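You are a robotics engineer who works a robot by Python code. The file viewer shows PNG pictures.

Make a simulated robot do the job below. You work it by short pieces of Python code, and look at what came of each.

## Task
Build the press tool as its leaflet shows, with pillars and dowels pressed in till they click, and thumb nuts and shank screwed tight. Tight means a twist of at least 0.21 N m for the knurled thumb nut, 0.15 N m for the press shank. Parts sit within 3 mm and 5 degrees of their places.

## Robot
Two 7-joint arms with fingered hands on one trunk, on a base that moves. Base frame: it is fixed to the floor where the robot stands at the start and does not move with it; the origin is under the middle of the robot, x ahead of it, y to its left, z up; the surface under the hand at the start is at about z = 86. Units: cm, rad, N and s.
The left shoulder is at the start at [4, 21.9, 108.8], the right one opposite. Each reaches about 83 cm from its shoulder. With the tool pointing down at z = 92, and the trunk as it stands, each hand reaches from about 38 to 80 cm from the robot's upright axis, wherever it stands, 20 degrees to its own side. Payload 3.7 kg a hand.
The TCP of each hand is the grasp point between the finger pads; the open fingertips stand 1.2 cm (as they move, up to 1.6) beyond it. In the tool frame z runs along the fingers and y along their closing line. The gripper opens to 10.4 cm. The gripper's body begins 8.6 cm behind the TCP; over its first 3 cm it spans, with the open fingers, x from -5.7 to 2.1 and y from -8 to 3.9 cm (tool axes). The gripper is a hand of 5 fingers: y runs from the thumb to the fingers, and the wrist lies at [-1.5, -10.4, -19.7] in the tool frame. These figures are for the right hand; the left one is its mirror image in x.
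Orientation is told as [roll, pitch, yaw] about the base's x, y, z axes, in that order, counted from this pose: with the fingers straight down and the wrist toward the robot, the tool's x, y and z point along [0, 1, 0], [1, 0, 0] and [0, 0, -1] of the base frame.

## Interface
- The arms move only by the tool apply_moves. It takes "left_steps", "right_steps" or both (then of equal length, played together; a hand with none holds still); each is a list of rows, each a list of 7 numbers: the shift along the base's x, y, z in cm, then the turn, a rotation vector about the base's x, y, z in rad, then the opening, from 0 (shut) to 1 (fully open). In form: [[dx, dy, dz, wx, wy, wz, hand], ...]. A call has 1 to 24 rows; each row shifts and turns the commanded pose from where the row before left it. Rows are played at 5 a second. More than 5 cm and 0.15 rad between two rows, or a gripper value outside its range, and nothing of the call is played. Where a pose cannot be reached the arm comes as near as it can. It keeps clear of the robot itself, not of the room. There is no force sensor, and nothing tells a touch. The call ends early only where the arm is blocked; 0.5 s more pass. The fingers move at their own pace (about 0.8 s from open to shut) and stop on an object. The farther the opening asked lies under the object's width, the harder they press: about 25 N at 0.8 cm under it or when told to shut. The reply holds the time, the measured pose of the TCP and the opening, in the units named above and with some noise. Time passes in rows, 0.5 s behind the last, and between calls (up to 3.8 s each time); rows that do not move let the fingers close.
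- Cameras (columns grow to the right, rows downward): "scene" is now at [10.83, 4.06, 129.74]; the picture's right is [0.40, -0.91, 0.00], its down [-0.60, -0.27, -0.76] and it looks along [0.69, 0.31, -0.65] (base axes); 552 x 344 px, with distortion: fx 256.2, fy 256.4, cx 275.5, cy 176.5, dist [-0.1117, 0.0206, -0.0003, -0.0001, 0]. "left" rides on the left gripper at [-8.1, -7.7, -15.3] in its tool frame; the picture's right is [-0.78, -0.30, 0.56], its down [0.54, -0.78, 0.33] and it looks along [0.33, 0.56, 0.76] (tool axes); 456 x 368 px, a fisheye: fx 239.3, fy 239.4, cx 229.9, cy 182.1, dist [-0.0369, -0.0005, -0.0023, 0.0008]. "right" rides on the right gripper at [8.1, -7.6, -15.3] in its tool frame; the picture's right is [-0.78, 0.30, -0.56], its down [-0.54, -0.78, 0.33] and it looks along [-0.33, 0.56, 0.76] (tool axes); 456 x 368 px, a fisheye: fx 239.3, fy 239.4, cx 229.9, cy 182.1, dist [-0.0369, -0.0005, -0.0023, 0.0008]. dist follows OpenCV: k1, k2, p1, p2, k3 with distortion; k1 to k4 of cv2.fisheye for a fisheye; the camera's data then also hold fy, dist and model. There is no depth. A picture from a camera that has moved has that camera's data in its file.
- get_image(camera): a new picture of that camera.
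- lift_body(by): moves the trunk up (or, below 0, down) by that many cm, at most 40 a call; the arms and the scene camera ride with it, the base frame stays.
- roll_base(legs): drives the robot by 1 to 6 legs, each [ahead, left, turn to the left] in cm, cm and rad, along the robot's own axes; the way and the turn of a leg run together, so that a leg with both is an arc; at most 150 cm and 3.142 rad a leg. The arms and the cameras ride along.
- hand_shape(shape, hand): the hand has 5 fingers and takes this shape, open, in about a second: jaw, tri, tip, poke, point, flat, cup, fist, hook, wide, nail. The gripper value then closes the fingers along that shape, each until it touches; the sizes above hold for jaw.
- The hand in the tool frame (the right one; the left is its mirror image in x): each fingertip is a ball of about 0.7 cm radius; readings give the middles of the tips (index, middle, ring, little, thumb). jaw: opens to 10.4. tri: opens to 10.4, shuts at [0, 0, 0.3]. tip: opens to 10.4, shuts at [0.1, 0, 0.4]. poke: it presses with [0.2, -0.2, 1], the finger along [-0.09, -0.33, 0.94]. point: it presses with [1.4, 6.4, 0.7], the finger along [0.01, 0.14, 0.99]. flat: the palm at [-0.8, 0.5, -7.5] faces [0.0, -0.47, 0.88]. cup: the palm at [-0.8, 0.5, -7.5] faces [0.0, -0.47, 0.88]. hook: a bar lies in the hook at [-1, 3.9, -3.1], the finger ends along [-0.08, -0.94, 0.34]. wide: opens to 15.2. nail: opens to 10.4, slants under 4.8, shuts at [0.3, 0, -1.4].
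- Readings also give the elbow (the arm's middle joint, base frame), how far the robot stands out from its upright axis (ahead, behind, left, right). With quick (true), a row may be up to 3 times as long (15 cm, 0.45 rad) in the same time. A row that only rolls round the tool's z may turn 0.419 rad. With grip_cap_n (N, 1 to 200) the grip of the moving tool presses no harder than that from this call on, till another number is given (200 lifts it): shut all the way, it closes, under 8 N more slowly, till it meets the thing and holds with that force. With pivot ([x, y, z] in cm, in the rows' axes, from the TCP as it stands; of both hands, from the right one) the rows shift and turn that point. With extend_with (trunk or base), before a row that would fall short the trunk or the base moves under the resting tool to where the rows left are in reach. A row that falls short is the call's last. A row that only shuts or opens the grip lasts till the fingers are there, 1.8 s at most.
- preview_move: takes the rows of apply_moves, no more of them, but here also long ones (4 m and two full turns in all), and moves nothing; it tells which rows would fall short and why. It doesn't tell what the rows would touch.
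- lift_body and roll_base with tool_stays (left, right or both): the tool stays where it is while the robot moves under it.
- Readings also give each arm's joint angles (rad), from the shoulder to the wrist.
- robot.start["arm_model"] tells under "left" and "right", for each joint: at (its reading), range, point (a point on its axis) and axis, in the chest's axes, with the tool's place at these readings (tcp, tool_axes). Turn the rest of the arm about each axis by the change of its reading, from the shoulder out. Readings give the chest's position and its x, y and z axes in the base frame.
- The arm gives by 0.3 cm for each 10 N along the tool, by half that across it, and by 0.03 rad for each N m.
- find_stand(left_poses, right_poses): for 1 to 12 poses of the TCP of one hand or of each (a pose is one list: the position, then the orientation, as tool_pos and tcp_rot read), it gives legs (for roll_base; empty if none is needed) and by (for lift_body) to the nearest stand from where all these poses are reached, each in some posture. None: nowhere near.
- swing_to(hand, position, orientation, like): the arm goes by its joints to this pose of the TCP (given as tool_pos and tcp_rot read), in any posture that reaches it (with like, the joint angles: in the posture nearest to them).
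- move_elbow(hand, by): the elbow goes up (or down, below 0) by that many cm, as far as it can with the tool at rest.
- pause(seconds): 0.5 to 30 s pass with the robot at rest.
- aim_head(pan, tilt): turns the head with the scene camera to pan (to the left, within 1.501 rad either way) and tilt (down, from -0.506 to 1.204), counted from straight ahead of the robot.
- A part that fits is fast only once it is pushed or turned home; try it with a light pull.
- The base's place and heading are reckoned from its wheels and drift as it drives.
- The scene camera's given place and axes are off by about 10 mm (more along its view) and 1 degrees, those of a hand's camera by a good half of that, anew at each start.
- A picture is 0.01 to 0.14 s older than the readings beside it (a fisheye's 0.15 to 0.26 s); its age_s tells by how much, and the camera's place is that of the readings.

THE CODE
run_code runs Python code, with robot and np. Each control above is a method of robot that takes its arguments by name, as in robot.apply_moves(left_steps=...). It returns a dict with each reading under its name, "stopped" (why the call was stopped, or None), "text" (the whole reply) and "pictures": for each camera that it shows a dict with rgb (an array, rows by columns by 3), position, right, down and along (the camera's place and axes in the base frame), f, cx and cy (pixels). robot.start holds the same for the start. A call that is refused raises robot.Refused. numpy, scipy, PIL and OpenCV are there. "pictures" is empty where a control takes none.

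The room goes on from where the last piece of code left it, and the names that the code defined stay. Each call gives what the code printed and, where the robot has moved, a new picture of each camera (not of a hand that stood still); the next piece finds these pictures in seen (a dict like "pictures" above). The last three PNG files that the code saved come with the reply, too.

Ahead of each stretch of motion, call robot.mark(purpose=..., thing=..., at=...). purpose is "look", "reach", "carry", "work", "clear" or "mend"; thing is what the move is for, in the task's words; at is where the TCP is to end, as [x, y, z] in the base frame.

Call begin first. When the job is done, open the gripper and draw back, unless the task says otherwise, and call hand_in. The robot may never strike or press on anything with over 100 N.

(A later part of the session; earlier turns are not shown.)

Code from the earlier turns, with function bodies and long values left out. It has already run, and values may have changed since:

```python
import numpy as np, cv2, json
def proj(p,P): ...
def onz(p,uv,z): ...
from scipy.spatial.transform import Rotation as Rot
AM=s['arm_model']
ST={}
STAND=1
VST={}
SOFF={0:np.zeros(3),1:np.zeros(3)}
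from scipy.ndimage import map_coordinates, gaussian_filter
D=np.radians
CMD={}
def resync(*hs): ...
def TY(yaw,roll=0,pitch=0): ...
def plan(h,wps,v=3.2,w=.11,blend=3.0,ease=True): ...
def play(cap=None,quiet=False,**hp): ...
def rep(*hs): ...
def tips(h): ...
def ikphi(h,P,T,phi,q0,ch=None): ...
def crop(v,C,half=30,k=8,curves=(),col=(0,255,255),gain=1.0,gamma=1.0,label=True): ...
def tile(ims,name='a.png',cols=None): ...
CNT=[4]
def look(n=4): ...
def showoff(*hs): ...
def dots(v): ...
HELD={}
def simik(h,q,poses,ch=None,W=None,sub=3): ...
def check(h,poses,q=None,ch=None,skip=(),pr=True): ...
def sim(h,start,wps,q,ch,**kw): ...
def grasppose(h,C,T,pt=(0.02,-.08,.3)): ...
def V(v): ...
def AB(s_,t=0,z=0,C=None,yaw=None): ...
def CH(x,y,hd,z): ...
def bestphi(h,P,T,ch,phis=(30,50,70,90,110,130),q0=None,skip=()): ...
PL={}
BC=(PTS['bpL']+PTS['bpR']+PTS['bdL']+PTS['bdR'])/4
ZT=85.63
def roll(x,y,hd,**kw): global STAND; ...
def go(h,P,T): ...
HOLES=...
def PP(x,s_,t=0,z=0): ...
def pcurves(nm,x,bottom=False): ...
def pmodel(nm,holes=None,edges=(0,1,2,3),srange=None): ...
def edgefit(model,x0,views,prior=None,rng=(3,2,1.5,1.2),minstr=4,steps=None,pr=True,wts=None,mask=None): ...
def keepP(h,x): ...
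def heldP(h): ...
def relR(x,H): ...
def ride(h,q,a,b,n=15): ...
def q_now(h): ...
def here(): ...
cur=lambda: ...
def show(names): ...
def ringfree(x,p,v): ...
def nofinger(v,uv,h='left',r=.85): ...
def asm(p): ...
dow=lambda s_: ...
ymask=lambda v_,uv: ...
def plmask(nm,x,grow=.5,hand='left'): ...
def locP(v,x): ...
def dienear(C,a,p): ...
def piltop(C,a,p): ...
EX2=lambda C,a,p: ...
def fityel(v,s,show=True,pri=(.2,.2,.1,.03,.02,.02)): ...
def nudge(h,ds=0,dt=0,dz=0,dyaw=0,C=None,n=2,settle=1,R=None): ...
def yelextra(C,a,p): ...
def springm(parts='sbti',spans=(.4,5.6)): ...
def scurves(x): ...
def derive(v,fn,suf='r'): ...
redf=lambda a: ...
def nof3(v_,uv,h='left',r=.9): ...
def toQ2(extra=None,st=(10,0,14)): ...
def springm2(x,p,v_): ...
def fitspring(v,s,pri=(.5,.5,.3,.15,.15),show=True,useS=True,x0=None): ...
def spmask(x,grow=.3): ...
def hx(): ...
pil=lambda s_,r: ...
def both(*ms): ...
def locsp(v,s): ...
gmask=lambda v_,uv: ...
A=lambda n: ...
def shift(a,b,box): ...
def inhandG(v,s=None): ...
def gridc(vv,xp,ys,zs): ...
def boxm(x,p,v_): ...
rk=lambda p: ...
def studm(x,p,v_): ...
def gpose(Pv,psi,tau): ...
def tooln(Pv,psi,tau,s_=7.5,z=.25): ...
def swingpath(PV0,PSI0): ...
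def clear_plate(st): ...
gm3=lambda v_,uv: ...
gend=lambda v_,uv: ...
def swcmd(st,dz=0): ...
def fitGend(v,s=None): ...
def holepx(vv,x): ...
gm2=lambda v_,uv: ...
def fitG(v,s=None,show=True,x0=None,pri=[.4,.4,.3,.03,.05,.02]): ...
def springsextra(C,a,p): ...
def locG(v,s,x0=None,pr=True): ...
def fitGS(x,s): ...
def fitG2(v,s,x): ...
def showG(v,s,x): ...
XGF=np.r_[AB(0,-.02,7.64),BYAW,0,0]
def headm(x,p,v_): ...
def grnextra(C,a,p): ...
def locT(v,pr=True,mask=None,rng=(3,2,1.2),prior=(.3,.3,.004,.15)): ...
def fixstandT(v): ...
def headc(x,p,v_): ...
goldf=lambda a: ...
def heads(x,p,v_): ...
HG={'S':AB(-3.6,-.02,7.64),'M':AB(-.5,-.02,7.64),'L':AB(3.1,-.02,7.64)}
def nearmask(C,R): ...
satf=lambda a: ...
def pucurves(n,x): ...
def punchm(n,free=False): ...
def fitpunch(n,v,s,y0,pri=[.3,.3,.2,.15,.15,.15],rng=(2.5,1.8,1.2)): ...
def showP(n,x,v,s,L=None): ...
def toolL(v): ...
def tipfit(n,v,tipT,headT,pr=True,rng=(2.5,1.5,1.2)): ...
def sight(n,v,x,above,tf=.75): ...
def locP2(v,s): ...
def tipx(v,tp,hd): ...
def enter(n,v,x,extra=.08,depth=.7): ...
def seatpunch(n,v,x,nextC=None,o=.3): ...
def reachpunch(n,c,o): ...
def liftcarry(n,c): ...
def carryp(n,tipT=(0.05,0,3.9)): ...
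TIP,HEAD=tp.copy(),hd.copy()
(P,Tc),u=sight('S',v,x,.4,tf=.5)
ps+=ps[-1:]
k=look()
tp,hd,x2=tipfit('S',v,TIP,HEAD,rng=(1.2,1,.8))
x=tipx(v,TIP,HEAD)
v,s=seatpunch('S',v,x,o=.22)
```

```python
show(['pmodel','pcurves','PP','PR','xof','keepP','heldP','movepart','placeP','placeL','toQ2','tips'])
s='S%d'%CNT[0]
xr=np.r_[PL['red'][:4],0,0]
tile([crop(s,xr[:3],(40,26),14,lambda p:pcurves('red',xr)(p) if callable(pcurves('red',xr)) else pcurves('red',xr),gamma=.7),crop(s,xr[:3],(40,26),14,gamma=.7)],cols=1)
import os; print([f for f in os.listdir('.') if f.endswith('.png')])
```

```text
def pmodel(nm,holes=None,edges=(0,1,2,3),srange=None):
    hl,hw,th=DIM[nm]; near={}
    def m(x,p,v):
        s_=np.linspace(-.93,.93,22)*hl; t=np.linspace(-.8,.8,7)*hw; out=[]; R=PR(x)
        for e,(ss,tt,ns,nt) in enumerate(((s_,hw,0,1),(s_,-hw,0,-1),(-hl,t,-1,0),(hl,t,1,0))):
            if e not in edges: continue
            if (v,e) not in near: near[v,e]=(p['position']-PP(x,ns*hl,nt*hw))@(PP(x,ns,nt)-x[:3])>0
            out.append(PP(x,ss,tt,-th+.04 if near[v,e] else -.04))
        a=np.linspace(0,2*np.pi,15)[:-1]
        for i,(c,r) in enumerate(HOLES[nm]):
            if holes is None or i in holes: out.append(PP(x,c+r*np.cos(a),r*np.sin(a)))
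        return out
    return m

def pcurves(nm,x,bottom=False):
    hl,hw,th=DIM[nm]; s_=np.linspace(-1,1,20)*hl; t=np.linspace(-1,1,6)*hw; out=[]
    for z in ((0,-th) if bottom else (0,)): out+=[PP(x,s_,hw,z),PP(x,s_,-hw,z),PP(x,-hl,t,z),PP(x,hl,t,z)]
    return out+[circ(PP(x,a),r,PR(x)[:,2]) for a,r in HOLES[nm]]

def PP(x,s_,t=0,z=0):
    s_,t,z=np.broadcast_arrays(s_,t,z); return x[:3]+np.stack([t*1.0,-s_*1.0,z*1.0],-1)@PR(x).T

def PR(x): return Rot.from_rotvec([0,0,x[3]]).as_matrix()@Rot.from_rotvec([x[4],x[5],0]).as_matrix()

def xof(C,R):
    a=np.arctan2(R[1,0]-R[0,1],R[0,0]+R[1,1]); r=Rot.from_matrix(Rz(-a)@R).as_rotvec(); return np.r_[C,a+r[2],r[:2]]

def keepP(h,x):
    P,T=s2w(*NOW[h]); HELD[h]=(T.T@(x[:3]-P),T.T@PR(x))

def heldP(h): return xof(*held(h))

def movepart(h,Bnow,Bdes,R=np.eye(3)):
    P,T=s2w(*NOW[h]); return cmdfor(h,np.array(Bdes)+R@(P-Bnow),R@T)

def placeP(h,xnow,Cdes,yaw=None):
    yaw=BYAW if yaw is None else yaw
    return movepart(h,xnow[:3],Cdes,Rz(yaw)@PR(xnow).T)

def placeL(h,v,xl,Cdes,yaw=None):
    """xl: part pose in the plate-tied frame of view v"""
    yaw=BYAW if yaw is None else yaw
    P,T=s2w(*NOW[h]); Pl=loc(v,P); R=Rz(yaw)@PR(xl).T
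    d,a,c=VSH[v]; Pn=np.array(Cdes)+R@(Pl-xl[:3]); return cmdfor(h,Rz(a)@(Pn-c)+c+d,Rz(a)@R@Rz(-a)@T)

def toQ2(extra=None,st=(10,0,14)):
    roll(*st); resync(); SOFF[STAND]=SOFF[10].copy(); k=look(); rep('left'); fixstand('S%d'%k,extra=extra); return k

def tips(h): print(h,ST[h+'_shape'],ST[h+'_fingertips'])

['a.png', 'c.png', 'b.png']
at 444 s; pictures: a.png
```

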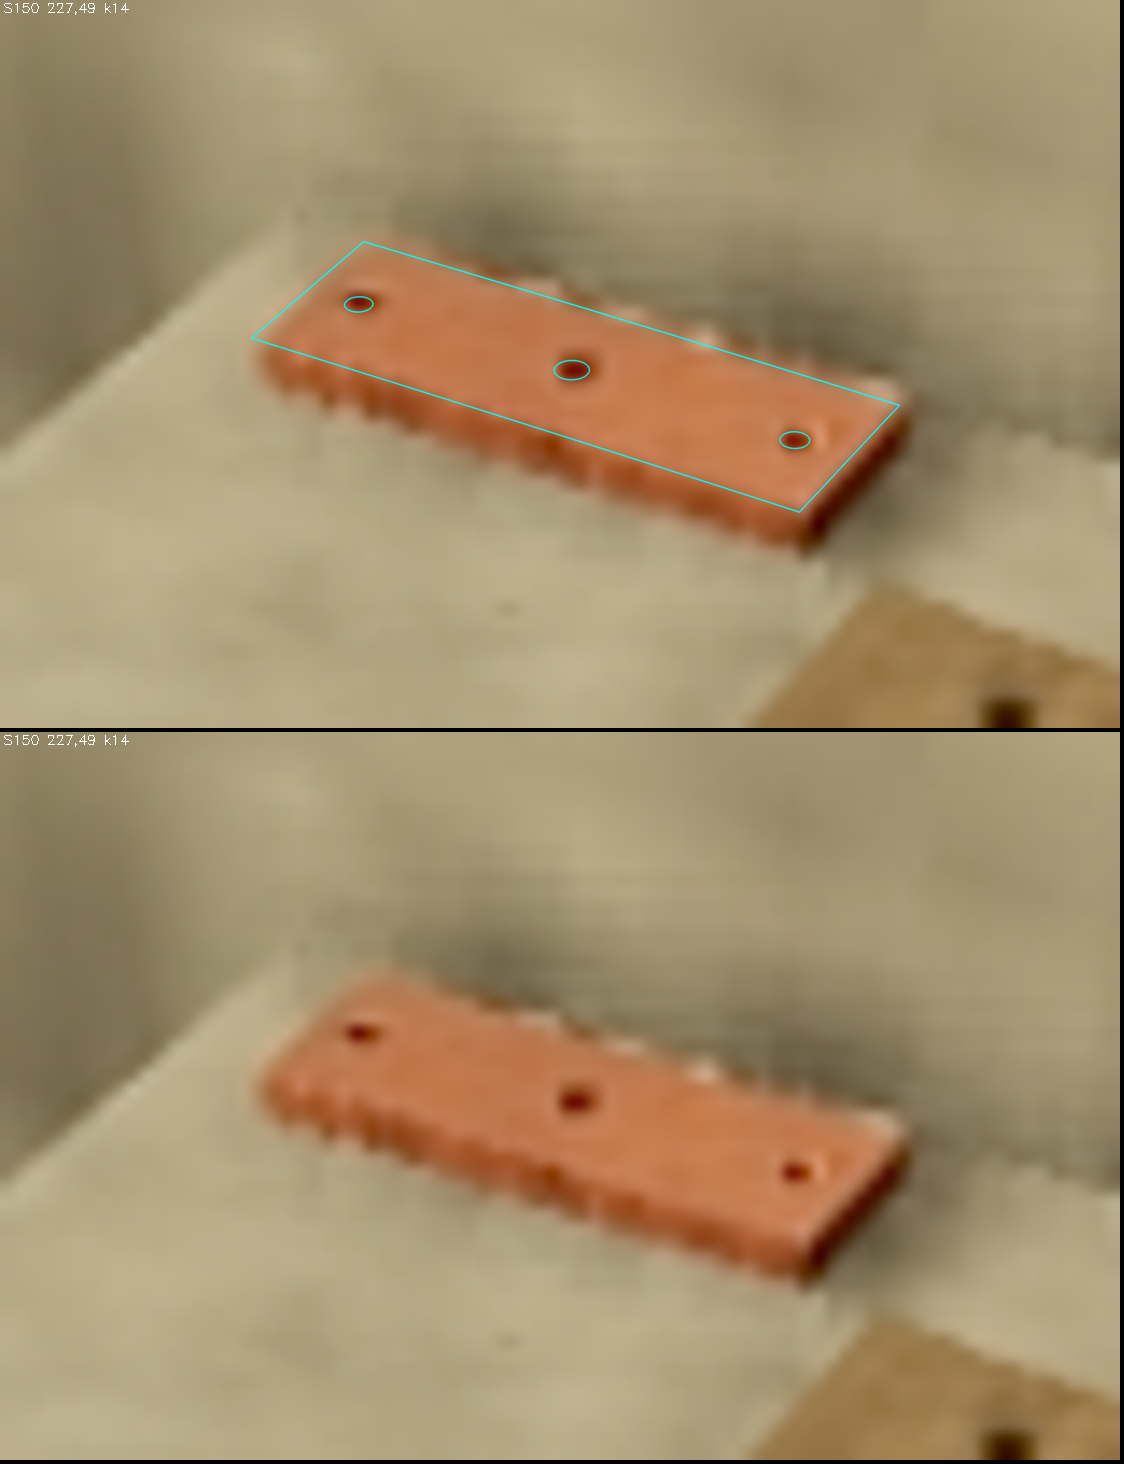

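```python
p=V('L136'); im=np.asarray(p['rgb'],float)
for uv in ((327,1),(290,42),(250,88),(215,132)): print(uv,onz(p,np.array(uv,float),ZT))
ims=[]
for v_ in ('L136','L144','L150','S150'):
    cs=[(np.c_[np.full(60,xx),np.linspace(-25,58,60),np.full(60,ZT)],c_) for xx,c_ in((94,(0,255,0)),(96,(0,255,255)),(98,(255,0,255)))]
    C=np.array([96,3 if v_ in('L136','L144') else 45,ZT]); C[1]={'L136':-3,'L144':-12,'L150':20,'S150':40}[v_]
    ims.append(crop(v_,C,(45,45),5,cs,gamma=.7)); ims.append(crop(v_,C,(45,45),5,gamma=.7))
tile(ims,cols=4)
print(ST['stands out'],here())
Tq=TY(0.7)
for st in ((10.5,16,-20,121),(10.5,16,-28,121),(10,14,-35,121),(10,18,-30,121),(10,22,-30,121),(10.5,10,-35,121)):
    print(st,bestphi('left',np.array([87.8,47.4,87.1]),Tq,CH(*st),phis=(50,70,90,110)))
```

```text
(327, 1) [[ 95.68 -31.22  85.63]]
(290, 42) [[ 95.41 -16.78  85.63]]
(250, 88) [[95.49 -5.58 85.63]]
(215, 132) [[95.45  3.24 85.63]]
[42.6, 31.8, 60.2, 59.6] (np.float64(10.723628866898807), np.float64(0.001722258785438413), np.float64(3.332466951342501), 119.94)
(10.5, 16, -20, 121) 50:L42 P3 m0.7/j4 q2=0.8 | 70:L42 P6 m0.7/j4 q2=0.8 | 90:L43 P9 m0.7/j4 q2=0.9 | 110:L43 P12 m0.7/j4 q2=0.9
(10.5, 16, -28, 121) 50:L40 P3 m0.9/j4 q2=0.9 | 70:L40 P6 m0.9/j4 q2=1.0 | 90:L40 P10 m0.9/j4 q2=1.1 | 110:L40 P14 m0.8/j3 q2=1.2
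(10, 14, -35, 121) 50:L36 P2 m0.9/j4 q2=1.0 | 70:L36 P5 m0.9/j4 q2=1.2 | 90:L36 P9 m0.9/j4 q2=1.3 | 110:L36 P13 m0.9/j4 q2=1.4
(10, 18, -30, 121) 50:L41 P3 m0.9/j4 q2=0.9 | 70:L41 P7 m0.9/j4 q2=1.1 | 90:L41 P11 m0.9/j4 q2=1.2 | 110:L41 P14 m0.8/j3 q2=1.2
(10, 22, -30, 121) 50:L45 P5 m1.0/j4 q2=0.9 | 70:L45 P9 m1.0/j4 q2=1.0 | 90:L45 P13 m1.0/j4 q2=1.1 | 110:L45 P15 m0.7/j3 q2=1.1
(10.5, 10, -35, 121) 50:L33 P2 m0.8/j4 q2=1.0 | 70:L33 P4 m0.8/j4 q2=1.2 | 90:L33 P8 m0.8/j4 q2=1.3 | 110:L33 P11 m0.8/j4 q2=1.4
at 444 s; pictures: a.png
```

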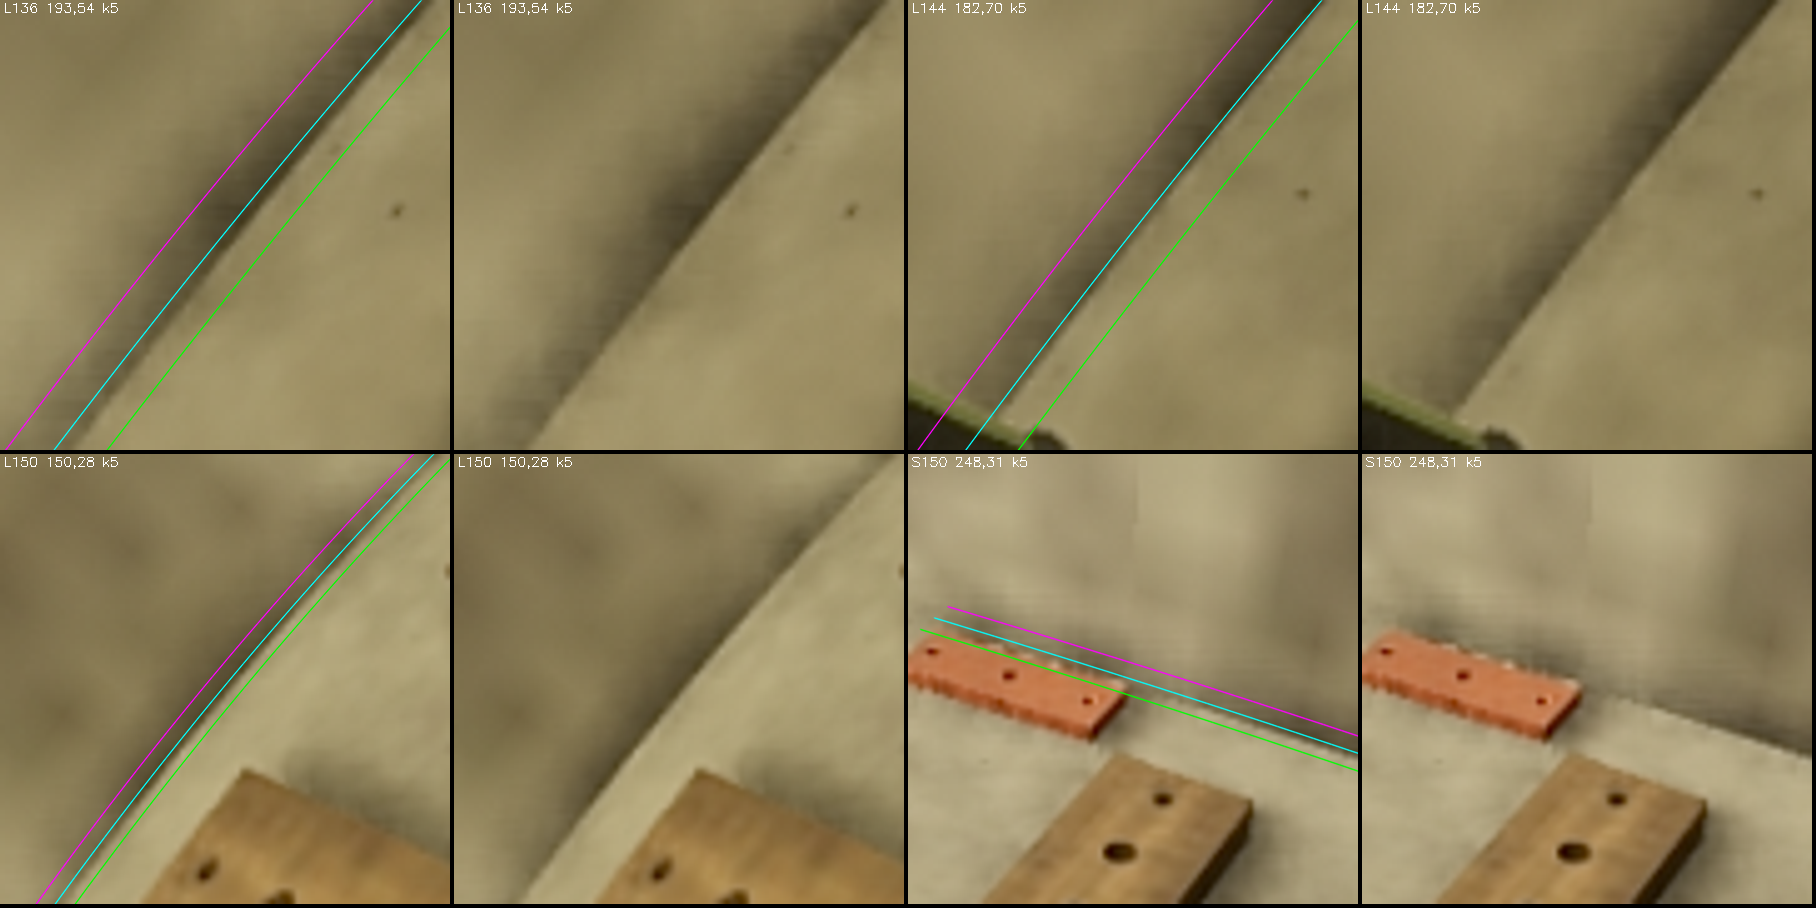

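```python
from scipy.ndimage import gaussian_filter
def wallimg(v_,X,ys,zs):
    p=V(v_); Y,Z=np.meshgrid(ys,zs); uv=proj(p,np.c_[np.full(Y.size,X),Y.ravel(),Z.ravel()]); g=np.log(np.asarray(p['rgb'],float).mean(2)+5)
    I=map_coordinates(g,[uv[:,1],uv[:,0]],order=1,mode='constant',cval=np.nan).reshape(Y.shape); return I
ys=np.arange(-25,20,.4); zs=np.arange(108,88,-.4)
for a,b in(('L150','S150'),('L140','S150'),('L136','S150'),('L144','S150')):
    out=[]
    for X in np.arange(94,112,1.):
        A,B=[wallimg(v_,X,ys,zs) for v_ in(a,b)]; ok=np.isfinite(A+B)&(A>np.log(45))&(B>np.log(45))
        f=lambda I:(lambda J:gaussian_filter(J,1.5)/np.maximum(gaussian_filter(ok*1.,1.5),1e-3)-gaussian_filter(J,6)/np.maximum(gaussian_filter(ok*1.,6),1e-3))(np.where(ok,I,0))
        ok2=gaussian_filter(ok*1.,3)>.97
        out.append(np.corrcoef(f(A)[ok2],f(B)[ok2])[0,1] if ok2.sum()>50 else np.nan)
    print(a,b,np.round(out,2))
tile([np.repeat(np.clip((np.nan_to_num(wallimg(v_,99,ys,zs))-4.2)*200,0,255).astype(np.uint8)[...,None],3,2).repeat(4,0).repeat(4,1) for v_ in('L150','L140','L136','L144','S150')],cols=3)
for st in ((10.7,0,3.3,121),(10.7,0,-20,121),(10.7,0,-35,121),(10.7,10,-10,121),(10.7,20,-10,121),(10.7,25,0,121)):
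    print(st,bestphi('left',np.array([87.8,47.4,87.1]),Tq,CH(*st),phis=(70,90,110)))
```

```text
L150 S150 [ 0.66  0.72  0.82  0.92  0.97  0.95  0.86  0.71  0.54  0.37  0.23  0.12  0.03 -0.03 -0.07 -0.09 -0.1  -0.11]
L140 S150 [ 0.66  0.72  0.81  0.9   0.96  0.96  0.89  0.77  0.62  0.45  0.31  0.19  0.07 -0.02 -0.09 -0.12 -0.15 -0.17]
L136 S150 [0.89 0.89 0.9  0.92 0.94 0.94 0.93 0.91 0.88 0.84 0.79 0.75 0.69 0.64 0.59 0.55 0.51 0.48]
L144 S150 [0.88 0.91 0.93 0.94 0.94 0.91 0.89 0.84 0.77 0.71 0.64 0.58 0.52 0.47 0.42 0.38 0.34 0.31]
(10.7, 0, 3.3, 121) 70:x8 | 90:x8 | 110:x8
(10.7, 0, -20, 121) 70:x3 | 90:x3 | 110:x3
(10.7, 0, -35, 121) 70:x1 | 90:x1 | 110:x1
(10.7, 10, -10, 121) 70:x2 | 90:x2 | 110:x2
(10.7, 20, -10, 121) 70:L45 P7 m0.3/j4 q2=0.4 | 90:L45 P8 m0.3/j4 q2=0.4 | 110:L45 P9 m0.3/j4 q2=0.4
(10.7, 25, 0, 121) 70:x3 | 90:x3 | 110:x3
at 444 s; pictures: a.png
```

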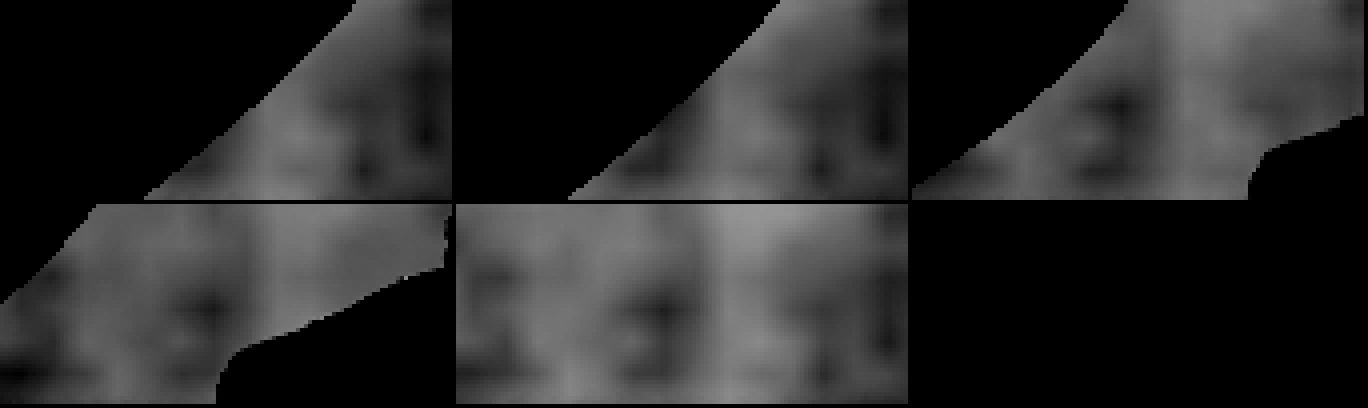

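```python
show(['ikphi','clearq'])
print(np.round(AM['left']['range'],2))
lo,hi=np.array(AM['left']['range']).T
def sweep(P,st,y0,phi=90,mg=.1,step=4):
    ch=CH(*st); q0,e,E=ikphi('left',P,TY(y0),phi,np.array([1.5,1.2,-1.5,2.,1.4,-.9,.3]),ch)
    if e>.05: return None
    out=[]
    for sg in(-1,1):
        ys_=y0+sg*np.arange(0,150,step); Q=simik('left',q0,[(P,TY(y_)) for y_ in ys_],ch,sub=1); m=np.minimum(Q-lo,hi-Q)
        bad=np.where(m.min(1)<mg)[0]; i=bad[0] if len(bad) else len(Q)-1
        out.append((int(ys_[i]),'j%d'%(m[i].argmin()+1)))
    return out
for st in ((10,0,14,121),(4,0,14,121),(0,0,14,121),(0,8,0,121),(-5,8,0,121),(-10,8,0,121),(0,8,0,128),(-5,8,0,128),(0,8,0,114),(-5,8,0,114)):
    print(st,[sweep(AB(s_,0,11),st,0) for s_ in(-6.6,0,6.6)])
```

```text
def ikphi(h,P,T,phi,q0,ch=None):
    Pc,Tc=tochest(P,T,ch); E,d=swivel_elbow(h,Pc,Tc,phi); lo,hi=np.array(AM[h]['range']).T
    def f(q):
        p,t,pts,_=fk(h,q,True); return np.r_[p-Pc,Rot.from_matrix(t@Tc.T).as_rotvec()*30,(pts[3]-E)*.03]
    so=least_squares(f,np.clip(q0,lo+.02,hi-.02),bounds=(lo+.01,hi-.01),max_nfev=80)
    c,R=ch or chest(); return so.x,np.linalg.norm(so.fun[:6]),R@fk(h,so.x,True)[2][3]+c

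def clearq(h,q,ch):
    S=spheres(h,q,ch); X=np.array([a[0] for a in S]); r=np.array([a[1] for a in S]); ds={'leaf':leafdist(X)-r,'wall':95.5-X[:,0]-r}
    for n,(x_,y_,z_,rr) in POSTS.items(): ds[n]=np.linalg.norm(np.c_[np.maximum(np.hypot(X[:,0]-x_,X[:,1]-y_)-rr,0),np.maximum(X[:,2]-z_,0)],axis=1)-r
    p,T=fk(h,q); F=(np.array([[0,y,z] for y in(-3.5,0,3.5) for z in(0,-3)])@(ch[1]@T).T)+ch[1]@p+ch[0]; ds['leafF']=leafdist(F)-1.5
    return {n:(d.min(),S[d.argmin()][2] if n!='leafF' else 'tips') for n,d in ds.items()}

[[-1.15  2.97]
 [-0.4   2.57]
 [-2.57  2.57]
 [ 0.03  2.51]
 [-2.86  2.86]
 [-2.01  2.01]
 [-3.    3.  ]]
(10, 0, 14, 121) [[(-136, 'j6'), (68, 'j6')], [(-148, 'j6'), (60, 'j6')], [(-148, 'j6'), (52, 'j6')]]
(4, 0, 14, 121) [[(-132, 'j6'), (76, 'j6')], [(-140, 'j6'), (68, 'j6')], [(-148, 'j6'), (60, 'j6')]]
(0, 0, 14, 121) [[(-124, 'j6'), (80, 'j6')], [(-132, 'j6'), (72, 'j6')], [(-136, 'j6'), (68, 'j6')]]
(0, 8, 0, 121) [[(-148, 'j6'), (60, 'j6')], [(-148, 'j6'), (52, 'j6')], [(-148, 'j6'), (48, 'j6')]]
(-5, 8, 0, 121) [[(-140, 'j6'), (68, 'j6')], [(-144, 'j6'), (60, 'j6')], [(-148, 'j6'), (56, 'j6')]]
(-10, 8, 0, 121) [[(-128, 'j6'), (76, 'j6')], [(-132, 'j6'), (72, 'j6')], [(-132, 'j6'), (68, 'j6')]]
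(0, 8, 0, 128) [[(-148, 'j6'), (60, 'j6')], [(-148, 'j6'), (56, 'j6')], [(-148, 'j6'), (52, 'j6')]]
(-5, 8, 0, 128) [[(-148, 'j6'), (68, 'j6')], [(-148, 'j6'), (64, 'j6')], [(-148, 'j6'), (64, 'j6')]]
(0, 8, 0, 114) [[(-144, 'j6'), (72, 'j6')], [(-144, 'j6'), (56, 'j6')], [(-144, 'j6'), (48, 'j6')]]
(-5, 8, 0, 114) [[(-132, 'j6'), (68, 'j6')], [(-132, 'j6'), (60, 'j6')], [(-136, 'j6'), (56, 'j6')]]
at 444 s; pictures: none, as the robot has not moved
```

```python
P0,T0_=CMD['left']; ps=plan('left',[(P0+[1,0,3.5],T0_,.5)]); Q=check('left',ps)
a=here(); b=(10.5,16,-22,a[3])
end=ride('left',Q[-1],a,b); ride('right',ST['right_joint angles'],a,b)
print(sim('left',end,[(np.array([72,43,101.]),TY(-10),.7),(np.array([89.0,47.4,93.]),TY(.7),.72),(np.array([89.7,47.4,87.1]),TY(.7),.66)],Q[-1],CH(*b))[0])
```

```text
left 2 rows; clear: leaf 36.8(cam,0) | margin 0.30 j4 | end q [ 1.6   1.64 -1.4   2.19  1.62 -1.11  0.12] phi 84 elb [ 10.  53. 120.] miss 0.0
ride left  end [ 58.43  34.08 105.55] yaw -47
ride right  end [ 25.03 -29.57 125.03] yaw -47
left 16 rows; clear: leaf 37.1(cam,1), wall -0.1(hand,15), table 4.5(hand,15) | margin 0.34 j4 | end q [ 1.27  0.87 -1.48  0.56  1.52 -0.69  0.11] phi 95 elb [ 51.  49. 114.] miss 0.0
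[ 1.27  0.87 -1.48  0.56  1.52 -0.69  0.11]
at 444 s; pictures: none, as the robot has not moved
```

```python
robot.mark(purpose='reach',thing='red cover plate',at=[89.7,47.4,87.1])
play(left=ps,quiet=True); roll(10.5,16,-22); resync(); SOFF[STAND]=np.array([-.1,.38,D(.2)]); k=look(); rep('left'); s='S%d'%k
GFREE=[]
fixstandT(s)
xr=edgefit(lambda x,p,v_:pmodel('red')(np.r_[x[:2],87.06,x[2],0,0],p,v_),[89.67,47.39,.01],[s],prior=[.5,.5,.03],rng=(3,2,1.2)); print(xr); xr=np.r_[xr[:2],87.06,xr[2],0,0]
tile([crop(s,xr[:3],(40,26),10,pcurves('red',xr),gamma=.7),crop(s,BC+[0,0,5],(70,45),6,pcurves('grn',XGF),gamma=.7)],cols=1)
```

```text
rolled in 1.8 s None {} at [10.17 15.57] -22.0 stands out [44.5, 31.3, 60.0, 60.0]
t446.2 left [57.59, 33.64, 105.67] rpy [ -0.34   0.74 -47.04] err [0. 0. 0.] [0. 0. 0.] w 5.07 elb [33.07, 64.33, 120.81] q [1.58, 1.65, -1.4, 2.2, 1.61, -1.09, 0.13] chestz 120.45
locT S151 [-0.19  0.34  0.  ] 0.38 deg n 139 sd [0.01 0.02 0.01]
locT S151 [0.   0.02 0.  ] -0.17 deg n 137 sd [0.01 0.02 0.01]
stand 16 [0.06 0.  ] -0.010465287188920045
edgefit S151 n80 med0.44 sd [0.043, 0.044, 0.008]
[89.55 46.7  -0.05]
at 446 s; pictures: scene, right, left, a.png
```

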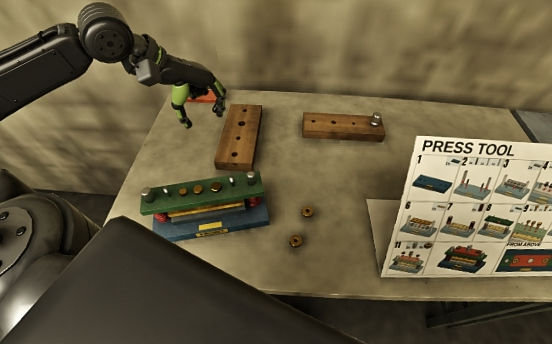

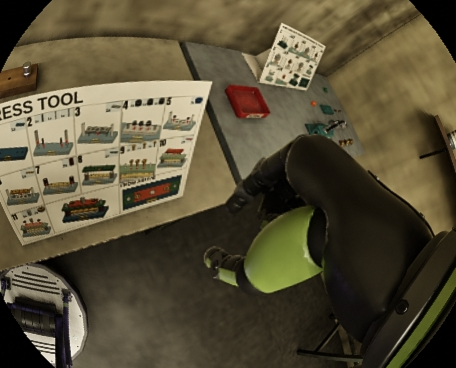

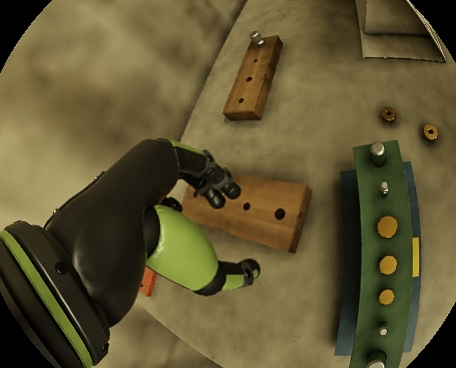

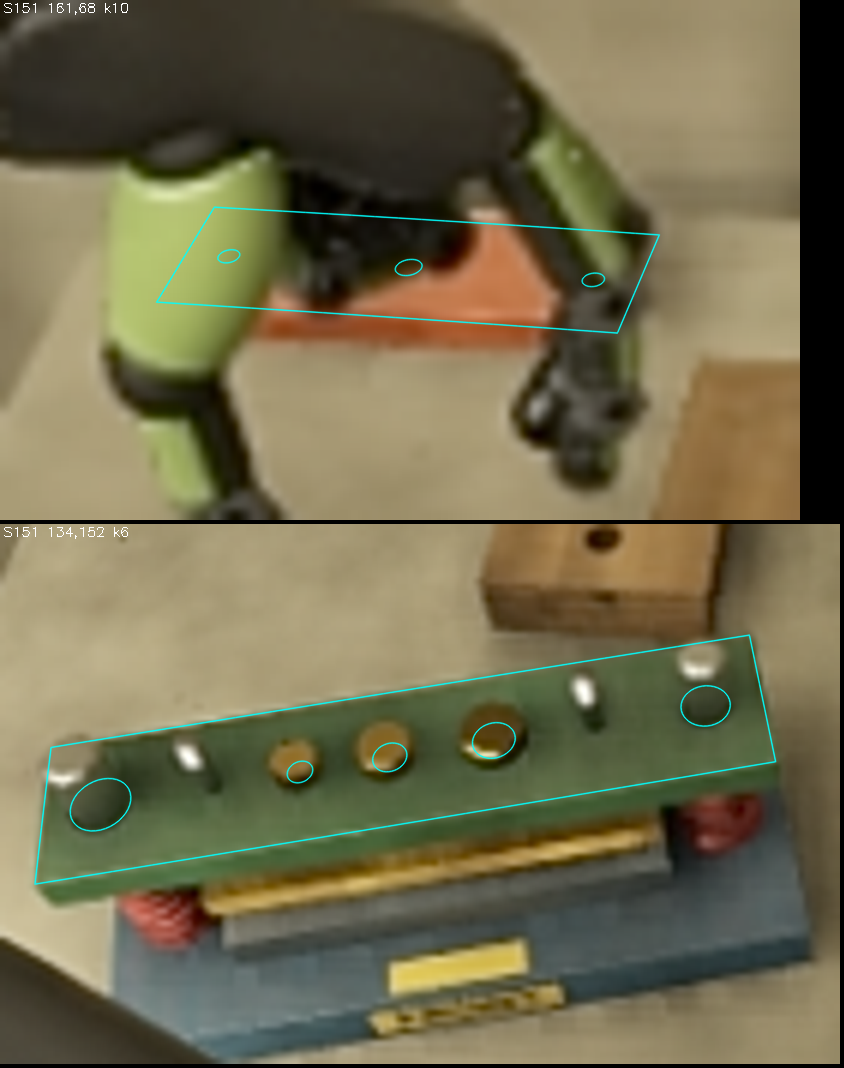

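```python
xr=np.r_[PL['red'][:4],0,0]
tile([crop('R151',(150,180),(45,35),10,gamma=.9),crop('R151',(55,215),(60,30),8,gamma=.9),crop('S151',(470,255),(82,25),9,gamma=.9)],cols=2)
print([k_ for k_ in list(VST)[:12]])
```

```text
['S2', 'L2', 'R2', 'L3', 'R3', 'S3', 'L4', 'S4', 'R4', 'L5', 'R5', 'S5']
at 446 s; pictures: a.png
```

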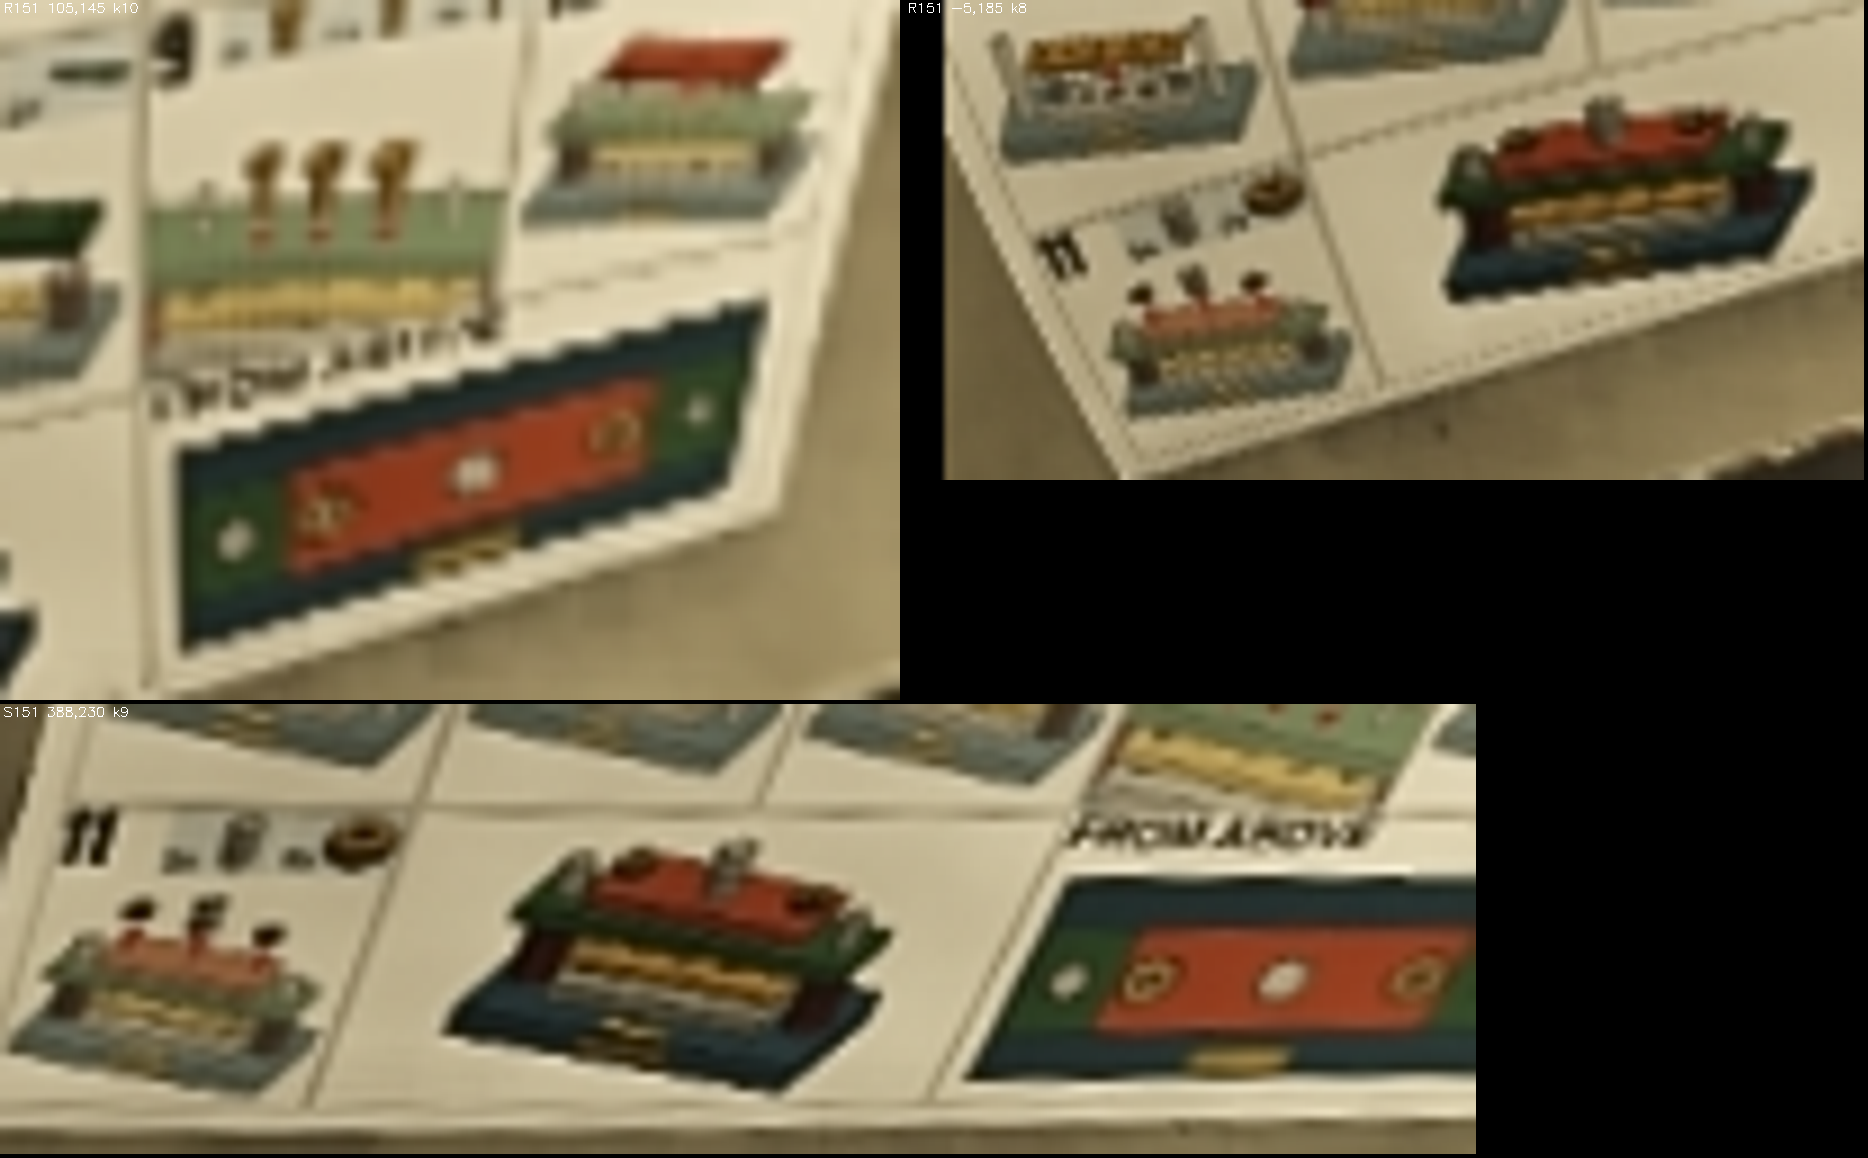

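```python
P,Tc=go('left',[89.4,47.4,90.8],TY(.7)); P0=CMD['left'][0]
ps=plan('left',[(P+[-8,-2,9],Rot.from_rotvec([0,0,D(-6)]).as_matrix()@Tc,.72),(P+[0,0,2.5],Tc,.72),(P,Tc,.72)],v=3.2,blend=[5,1.5]); ps+=ps[-1:]; check('left',ps)
play(left=ps); tips('left'); k=look(); showoff('left'); v='L%d'%k; s='S%d'%k
mk=lambda v_,uv:nof3(v_,uv)
xr=edgefit(lambda x,p,v_:pmodel('red')(np.r_[x[:4],0,0],p,v_),PL['red'][:4],[v],prior=[.4,.4,.15,.03],rng=(5,3,1.5,1.2),mask=mk); print(xr,np.degrees(xr[3])); xr=np.r_[xr,0,0]
tile([crop(v,xr[:3],(75,110),4,pcurves('red',xr)+dots(v),gamma=.7),crop(s,xr[:3],(40,40),11,pcurves('red',xr),gamma=.7)])
```

```text
left 16 rows; clear: leaf 36.9(cam,0), wall 0.8(hand,15) | margin 0.34 j4 | end q [ 1.33  0.9  -1.46  0.59  1.5  -0.76  0.1 ] phi 92 elb [ 50.  49. 116.] miss 0.0
t450.3 left [89.28, 47.77, 90.8] rpy [-0.06  0.    0.57] err [ 0.13  0.32 -0.16] [ 0.09  0.01 -0.1 ] w 7.41 elb [49.91, 48.99, 115.44] q [1.31, 0.9, -1.42, 0.6, 1.46, -0.77, 0.11] chestz 120.59
left tri [[-0.96, 4.42, 0.48], [0.84, 4.31, 0.37], [2.56, -0.64, -5.49], [3.58, -0.82, -6.22], [-0.01, -4.46, 0.28]]
left cam-derived [89.36 47.78 90.64] [-0.03  0.16  0.64] minus cmd [ 0.2   0.32 -0.31] [ 0.11  0.17 -0.03]
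edgefit L152 n70 med0.25 sd [0.018, 0.011, 0.038, 0.002]
[89.84 47.25 87.1   0.01] 0.6521046274259278
at 450 s; pictures: scene, left, a.png
```

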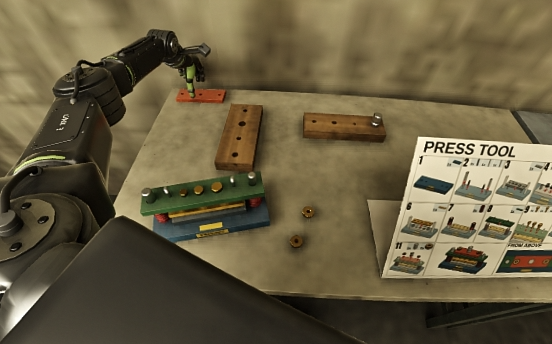

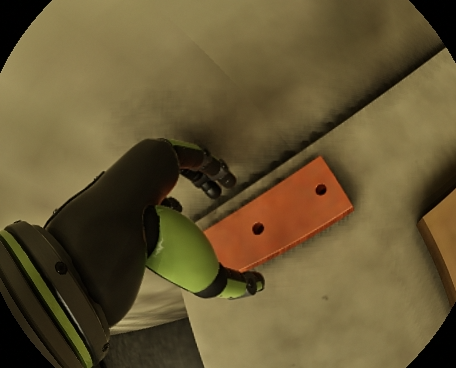

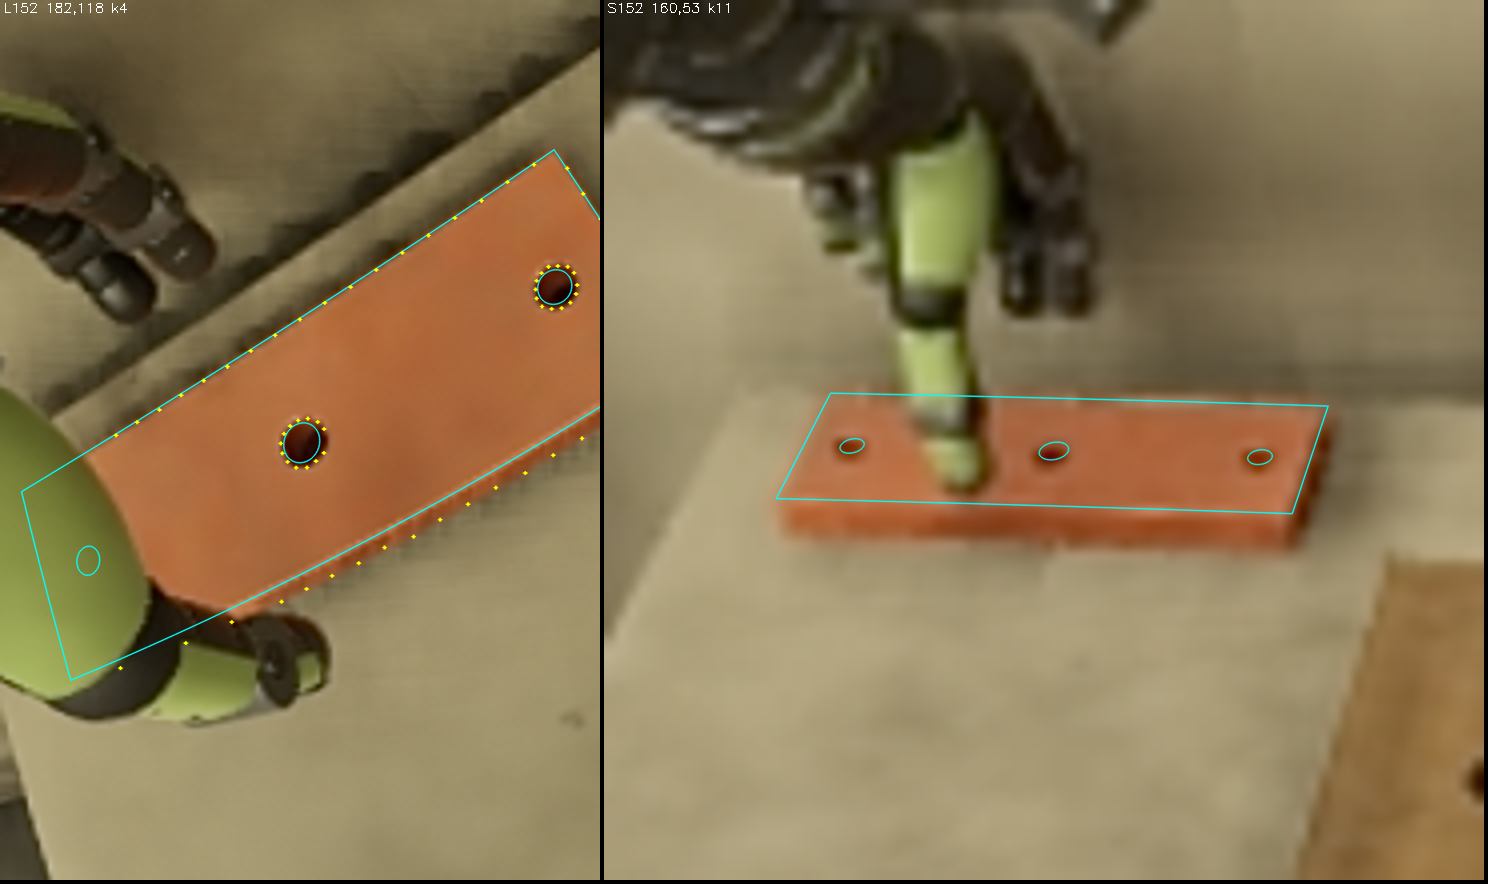

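```python
a=np.linspace(0,2*np.pi,15)[:-1]
for s_,r0 in((0,.55),(6.6,.47)):
    print(s_,edgefit(lambda y,p,v_:[PP(xr,y[0]+y[2]*np.cos(a),y[1]+y[2]*np.sin(a))],[s_,0,r0],[v],prior=[.2,.2,.2],rng=(1.5,1.2)))
HOLES['red']=[(-6.6,.46),(0,.55),(6.6,.46)]
xr=edgefit(lambda x,p,v_:pmodel('red')(np.r_[x[:4],0,0],p,v_),xr[:4],[v],prior=[.4,.4,.15,.03],rng=(1.5,1.2),mask=mk); print(xr,np.degrees(xr[3])); xr=np.r_[xr,0,0]
zb=xr[2]-1.45
P,Tc=grasppose('left',[xr[0]-.1,xr[1],zb+1.03],TY(np.degrees(xr[3])),(0,0,.37)); print(P,CMD['left'][0])
ps=plan('left',[(P+[0,0,2],Tc,.7),(P,Tc,.67)],v=1.5)+[(P,Tc,0.)]*5
play(left=ps,cap=200); tips('left'); k=look(); showoff('left'); v='L%d'%k; s='S%d'%k
xr=edgefit(lambda x,p,v_:pmodel('red')(np.r_[x[:4],0,0],p,v_),xr[:4],[v],prior=[.4,.4,.15,.03],rng=(5,3,1.5,1.2),mask=mk); print(xr,np.degrees(xr[3])); xr=np.r_[xr,0,0]
keepP('left',xr); print(HELD['left'][0])
tile([crop(v,xr[:3],(95,110),4,pcurves('red',xr)+dots(v),gamma=.7),crop(s,xr[:3],(40,40),11,pcurves('red',xr),gamma=.7)])
```

```text
edgefit L152 n14 med0.07 sd [0.014, 0.014, 0.01]
0 [ 0.05 -0.04  0.57]
edgefit L152 n14 med0.08 sd [0.013, 0.012, 0.009]
6.6 [ 6.62 -0.02  0.48]
edgefit L152 n71 med0.12 sd [0.014, 0.009, 0.03, 0.002]
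[89.85 47.23 87.05  0.01] 0.6558568609527726
[89.48 46.92 87.31] [89.15 47.45 90.96]
t453.9 left [89.53, 46.93, 87.25] rpy [-0.06  0.11  0.57] err [ 0.05  0.01 -0.06] [ 0.05  0.28 -0.13] w 4.67 elb [50.59, 46.73, 113.47] q [1.25, 0.82, -1.38, 0.47, 1.5, -0.71, 0.03] chestz 120.59
left tri [[-0.85, 3.35, 0.44], [0.94, 3.46, 0.38], [2.53, -0.59, -6.52], [3.66, -0.65, -7.01], [-0.03, -3.1, 0.34]]
left cam-derived [89.72 46.99 86.99] [-0.08  0.23  0.58] minus cmd [ 0.23  0.08 -0.33] [ 0.03  0.39 -0.12]
edgefit L153 n61 med0.21 sd [0.013, 0.008, 0.022, 0.002]
[89.9  47.12 86.95  0.01] 0.8275306808916993
[0.12 0.12 0.03]
at 454 s; pictures: scene, left, a.png
```

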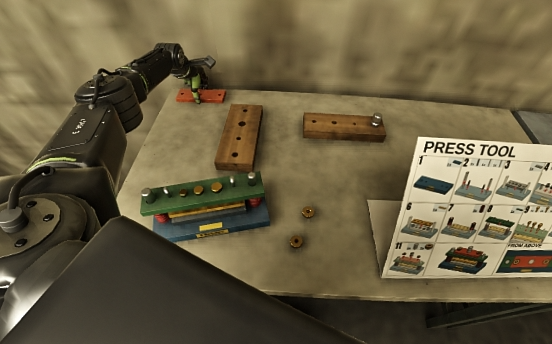

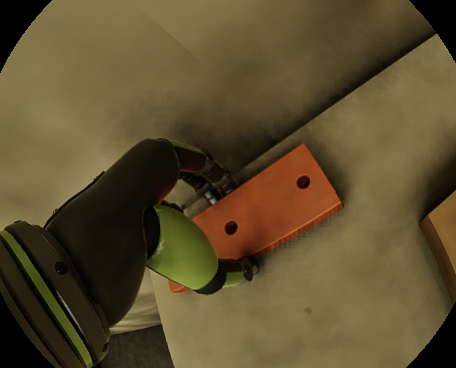

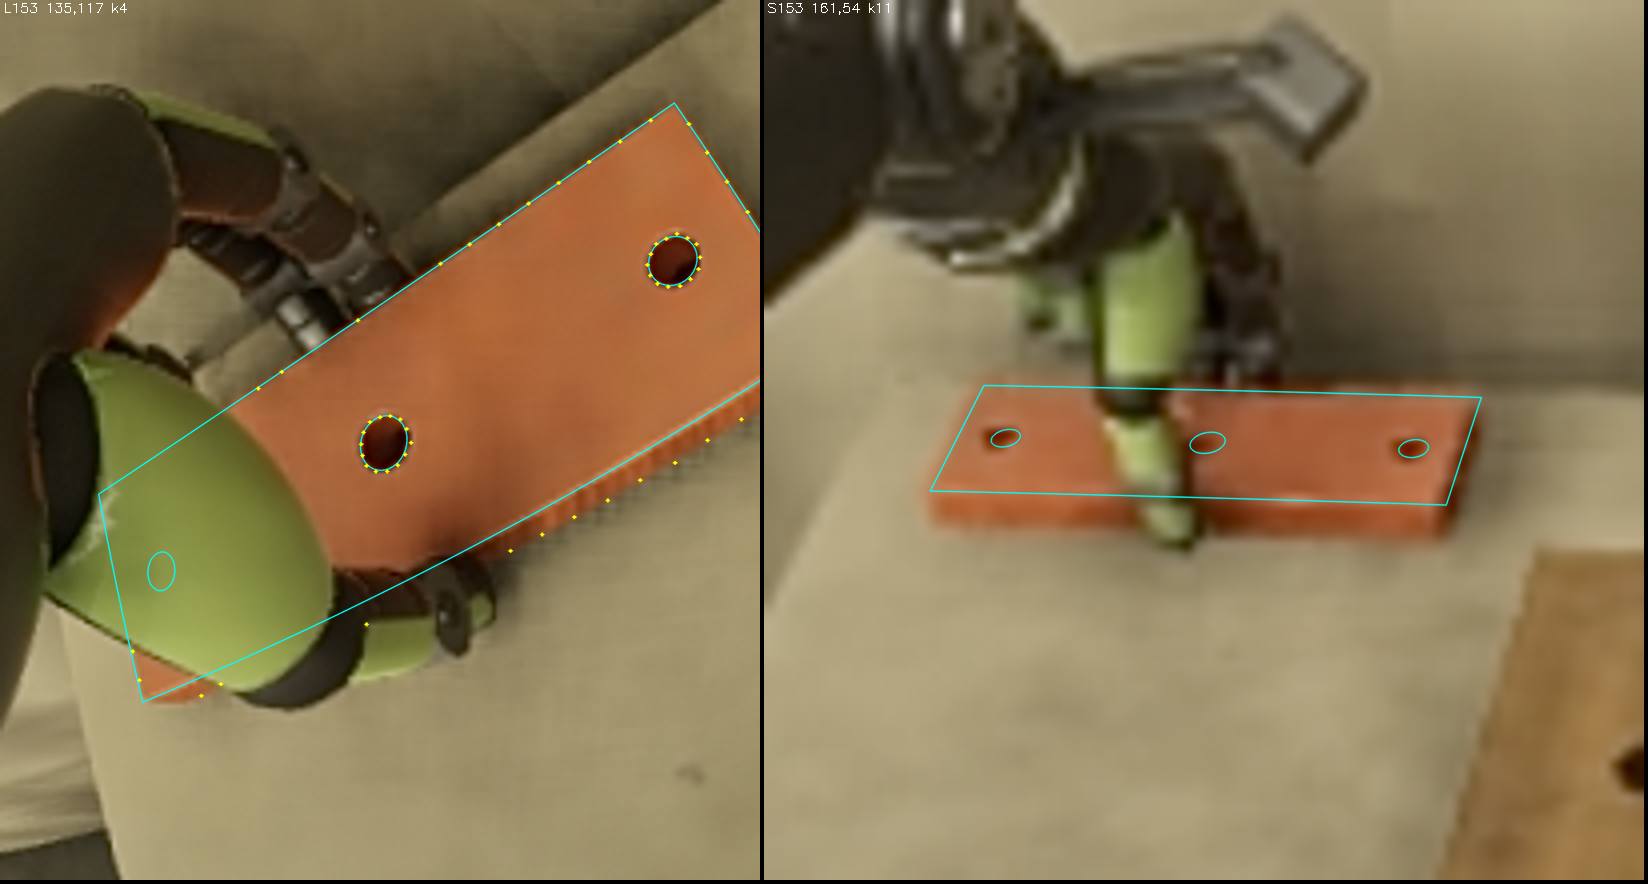

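```python
robot.mark(purpose='carry',thing='red cover plate',at=[float(BC[0]),float(BC[1]),98.2])
P,T=CMD['left']; play(left=[(P+[-.1*z,0,z],T,0.) for z in(0,.15,.4,.8,1.3,1.8,2.1,2.1)]); tips('left'); k=look(); showoff('left'); v='L%d'%k; s='S%d'%k
x0=heldP('left')
xr=edgefit(pmodel('red'),x0,[v],prior=[.3,.3,.3,.03,.05,.05],rng=(5,3,1.5,1.2),mask=mk); print(x0,xr,np.degrees(xr[3:]))
keepP('left',xr); print(HELD['left'][0])
tile([crop(v,xr[:3],(95,110),4,pcurves('red',xr)+dots(v),gamma=.7),crop(s,xr[:3],(40,40),11,pcurves('red',xr),gamma=.7)])
```

```text
t456.6 left [89.25, 47.09, 89.51] rpy [-0.17 -0.06  0.46] err [-0.02  0.17  0.1 ] [-0.06  0.11 -0.24] w 4.48 elb [49.6, 48.93, 114.69] q [1.28, 0.9, -1.4, 0.62, 1.43, -0.74, 0.14] chestz 120.54
left tri [[-1.02, 3.28, 0.42], [0.91, 3.26, 0.38], [2.52, -0.46, -6.53], [3.67, -0.6, -7.1], [-0.08, -3.16, 0.33]]
left cam-derived [89.34 47.28 89.23] [-0.14 -0.07  0.48] minus cmd [ 0.07  0.36 -0.18] [-0.03  0.09 -0.22]
edgefit L154 n61 med0.17 sd [0.013, 0.009, 0.022, 0.002, 0.005, 0.008]
[89.53 47.4  89.2   0.01 -0.   -0.01] [89.46 47.41 89.1   0.02 -0.02 -0.04] [ 1.   -1.34 -2.56]
[0.14 0.06 0.13]
at 457 s; pictures: scene, left, a.png
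```

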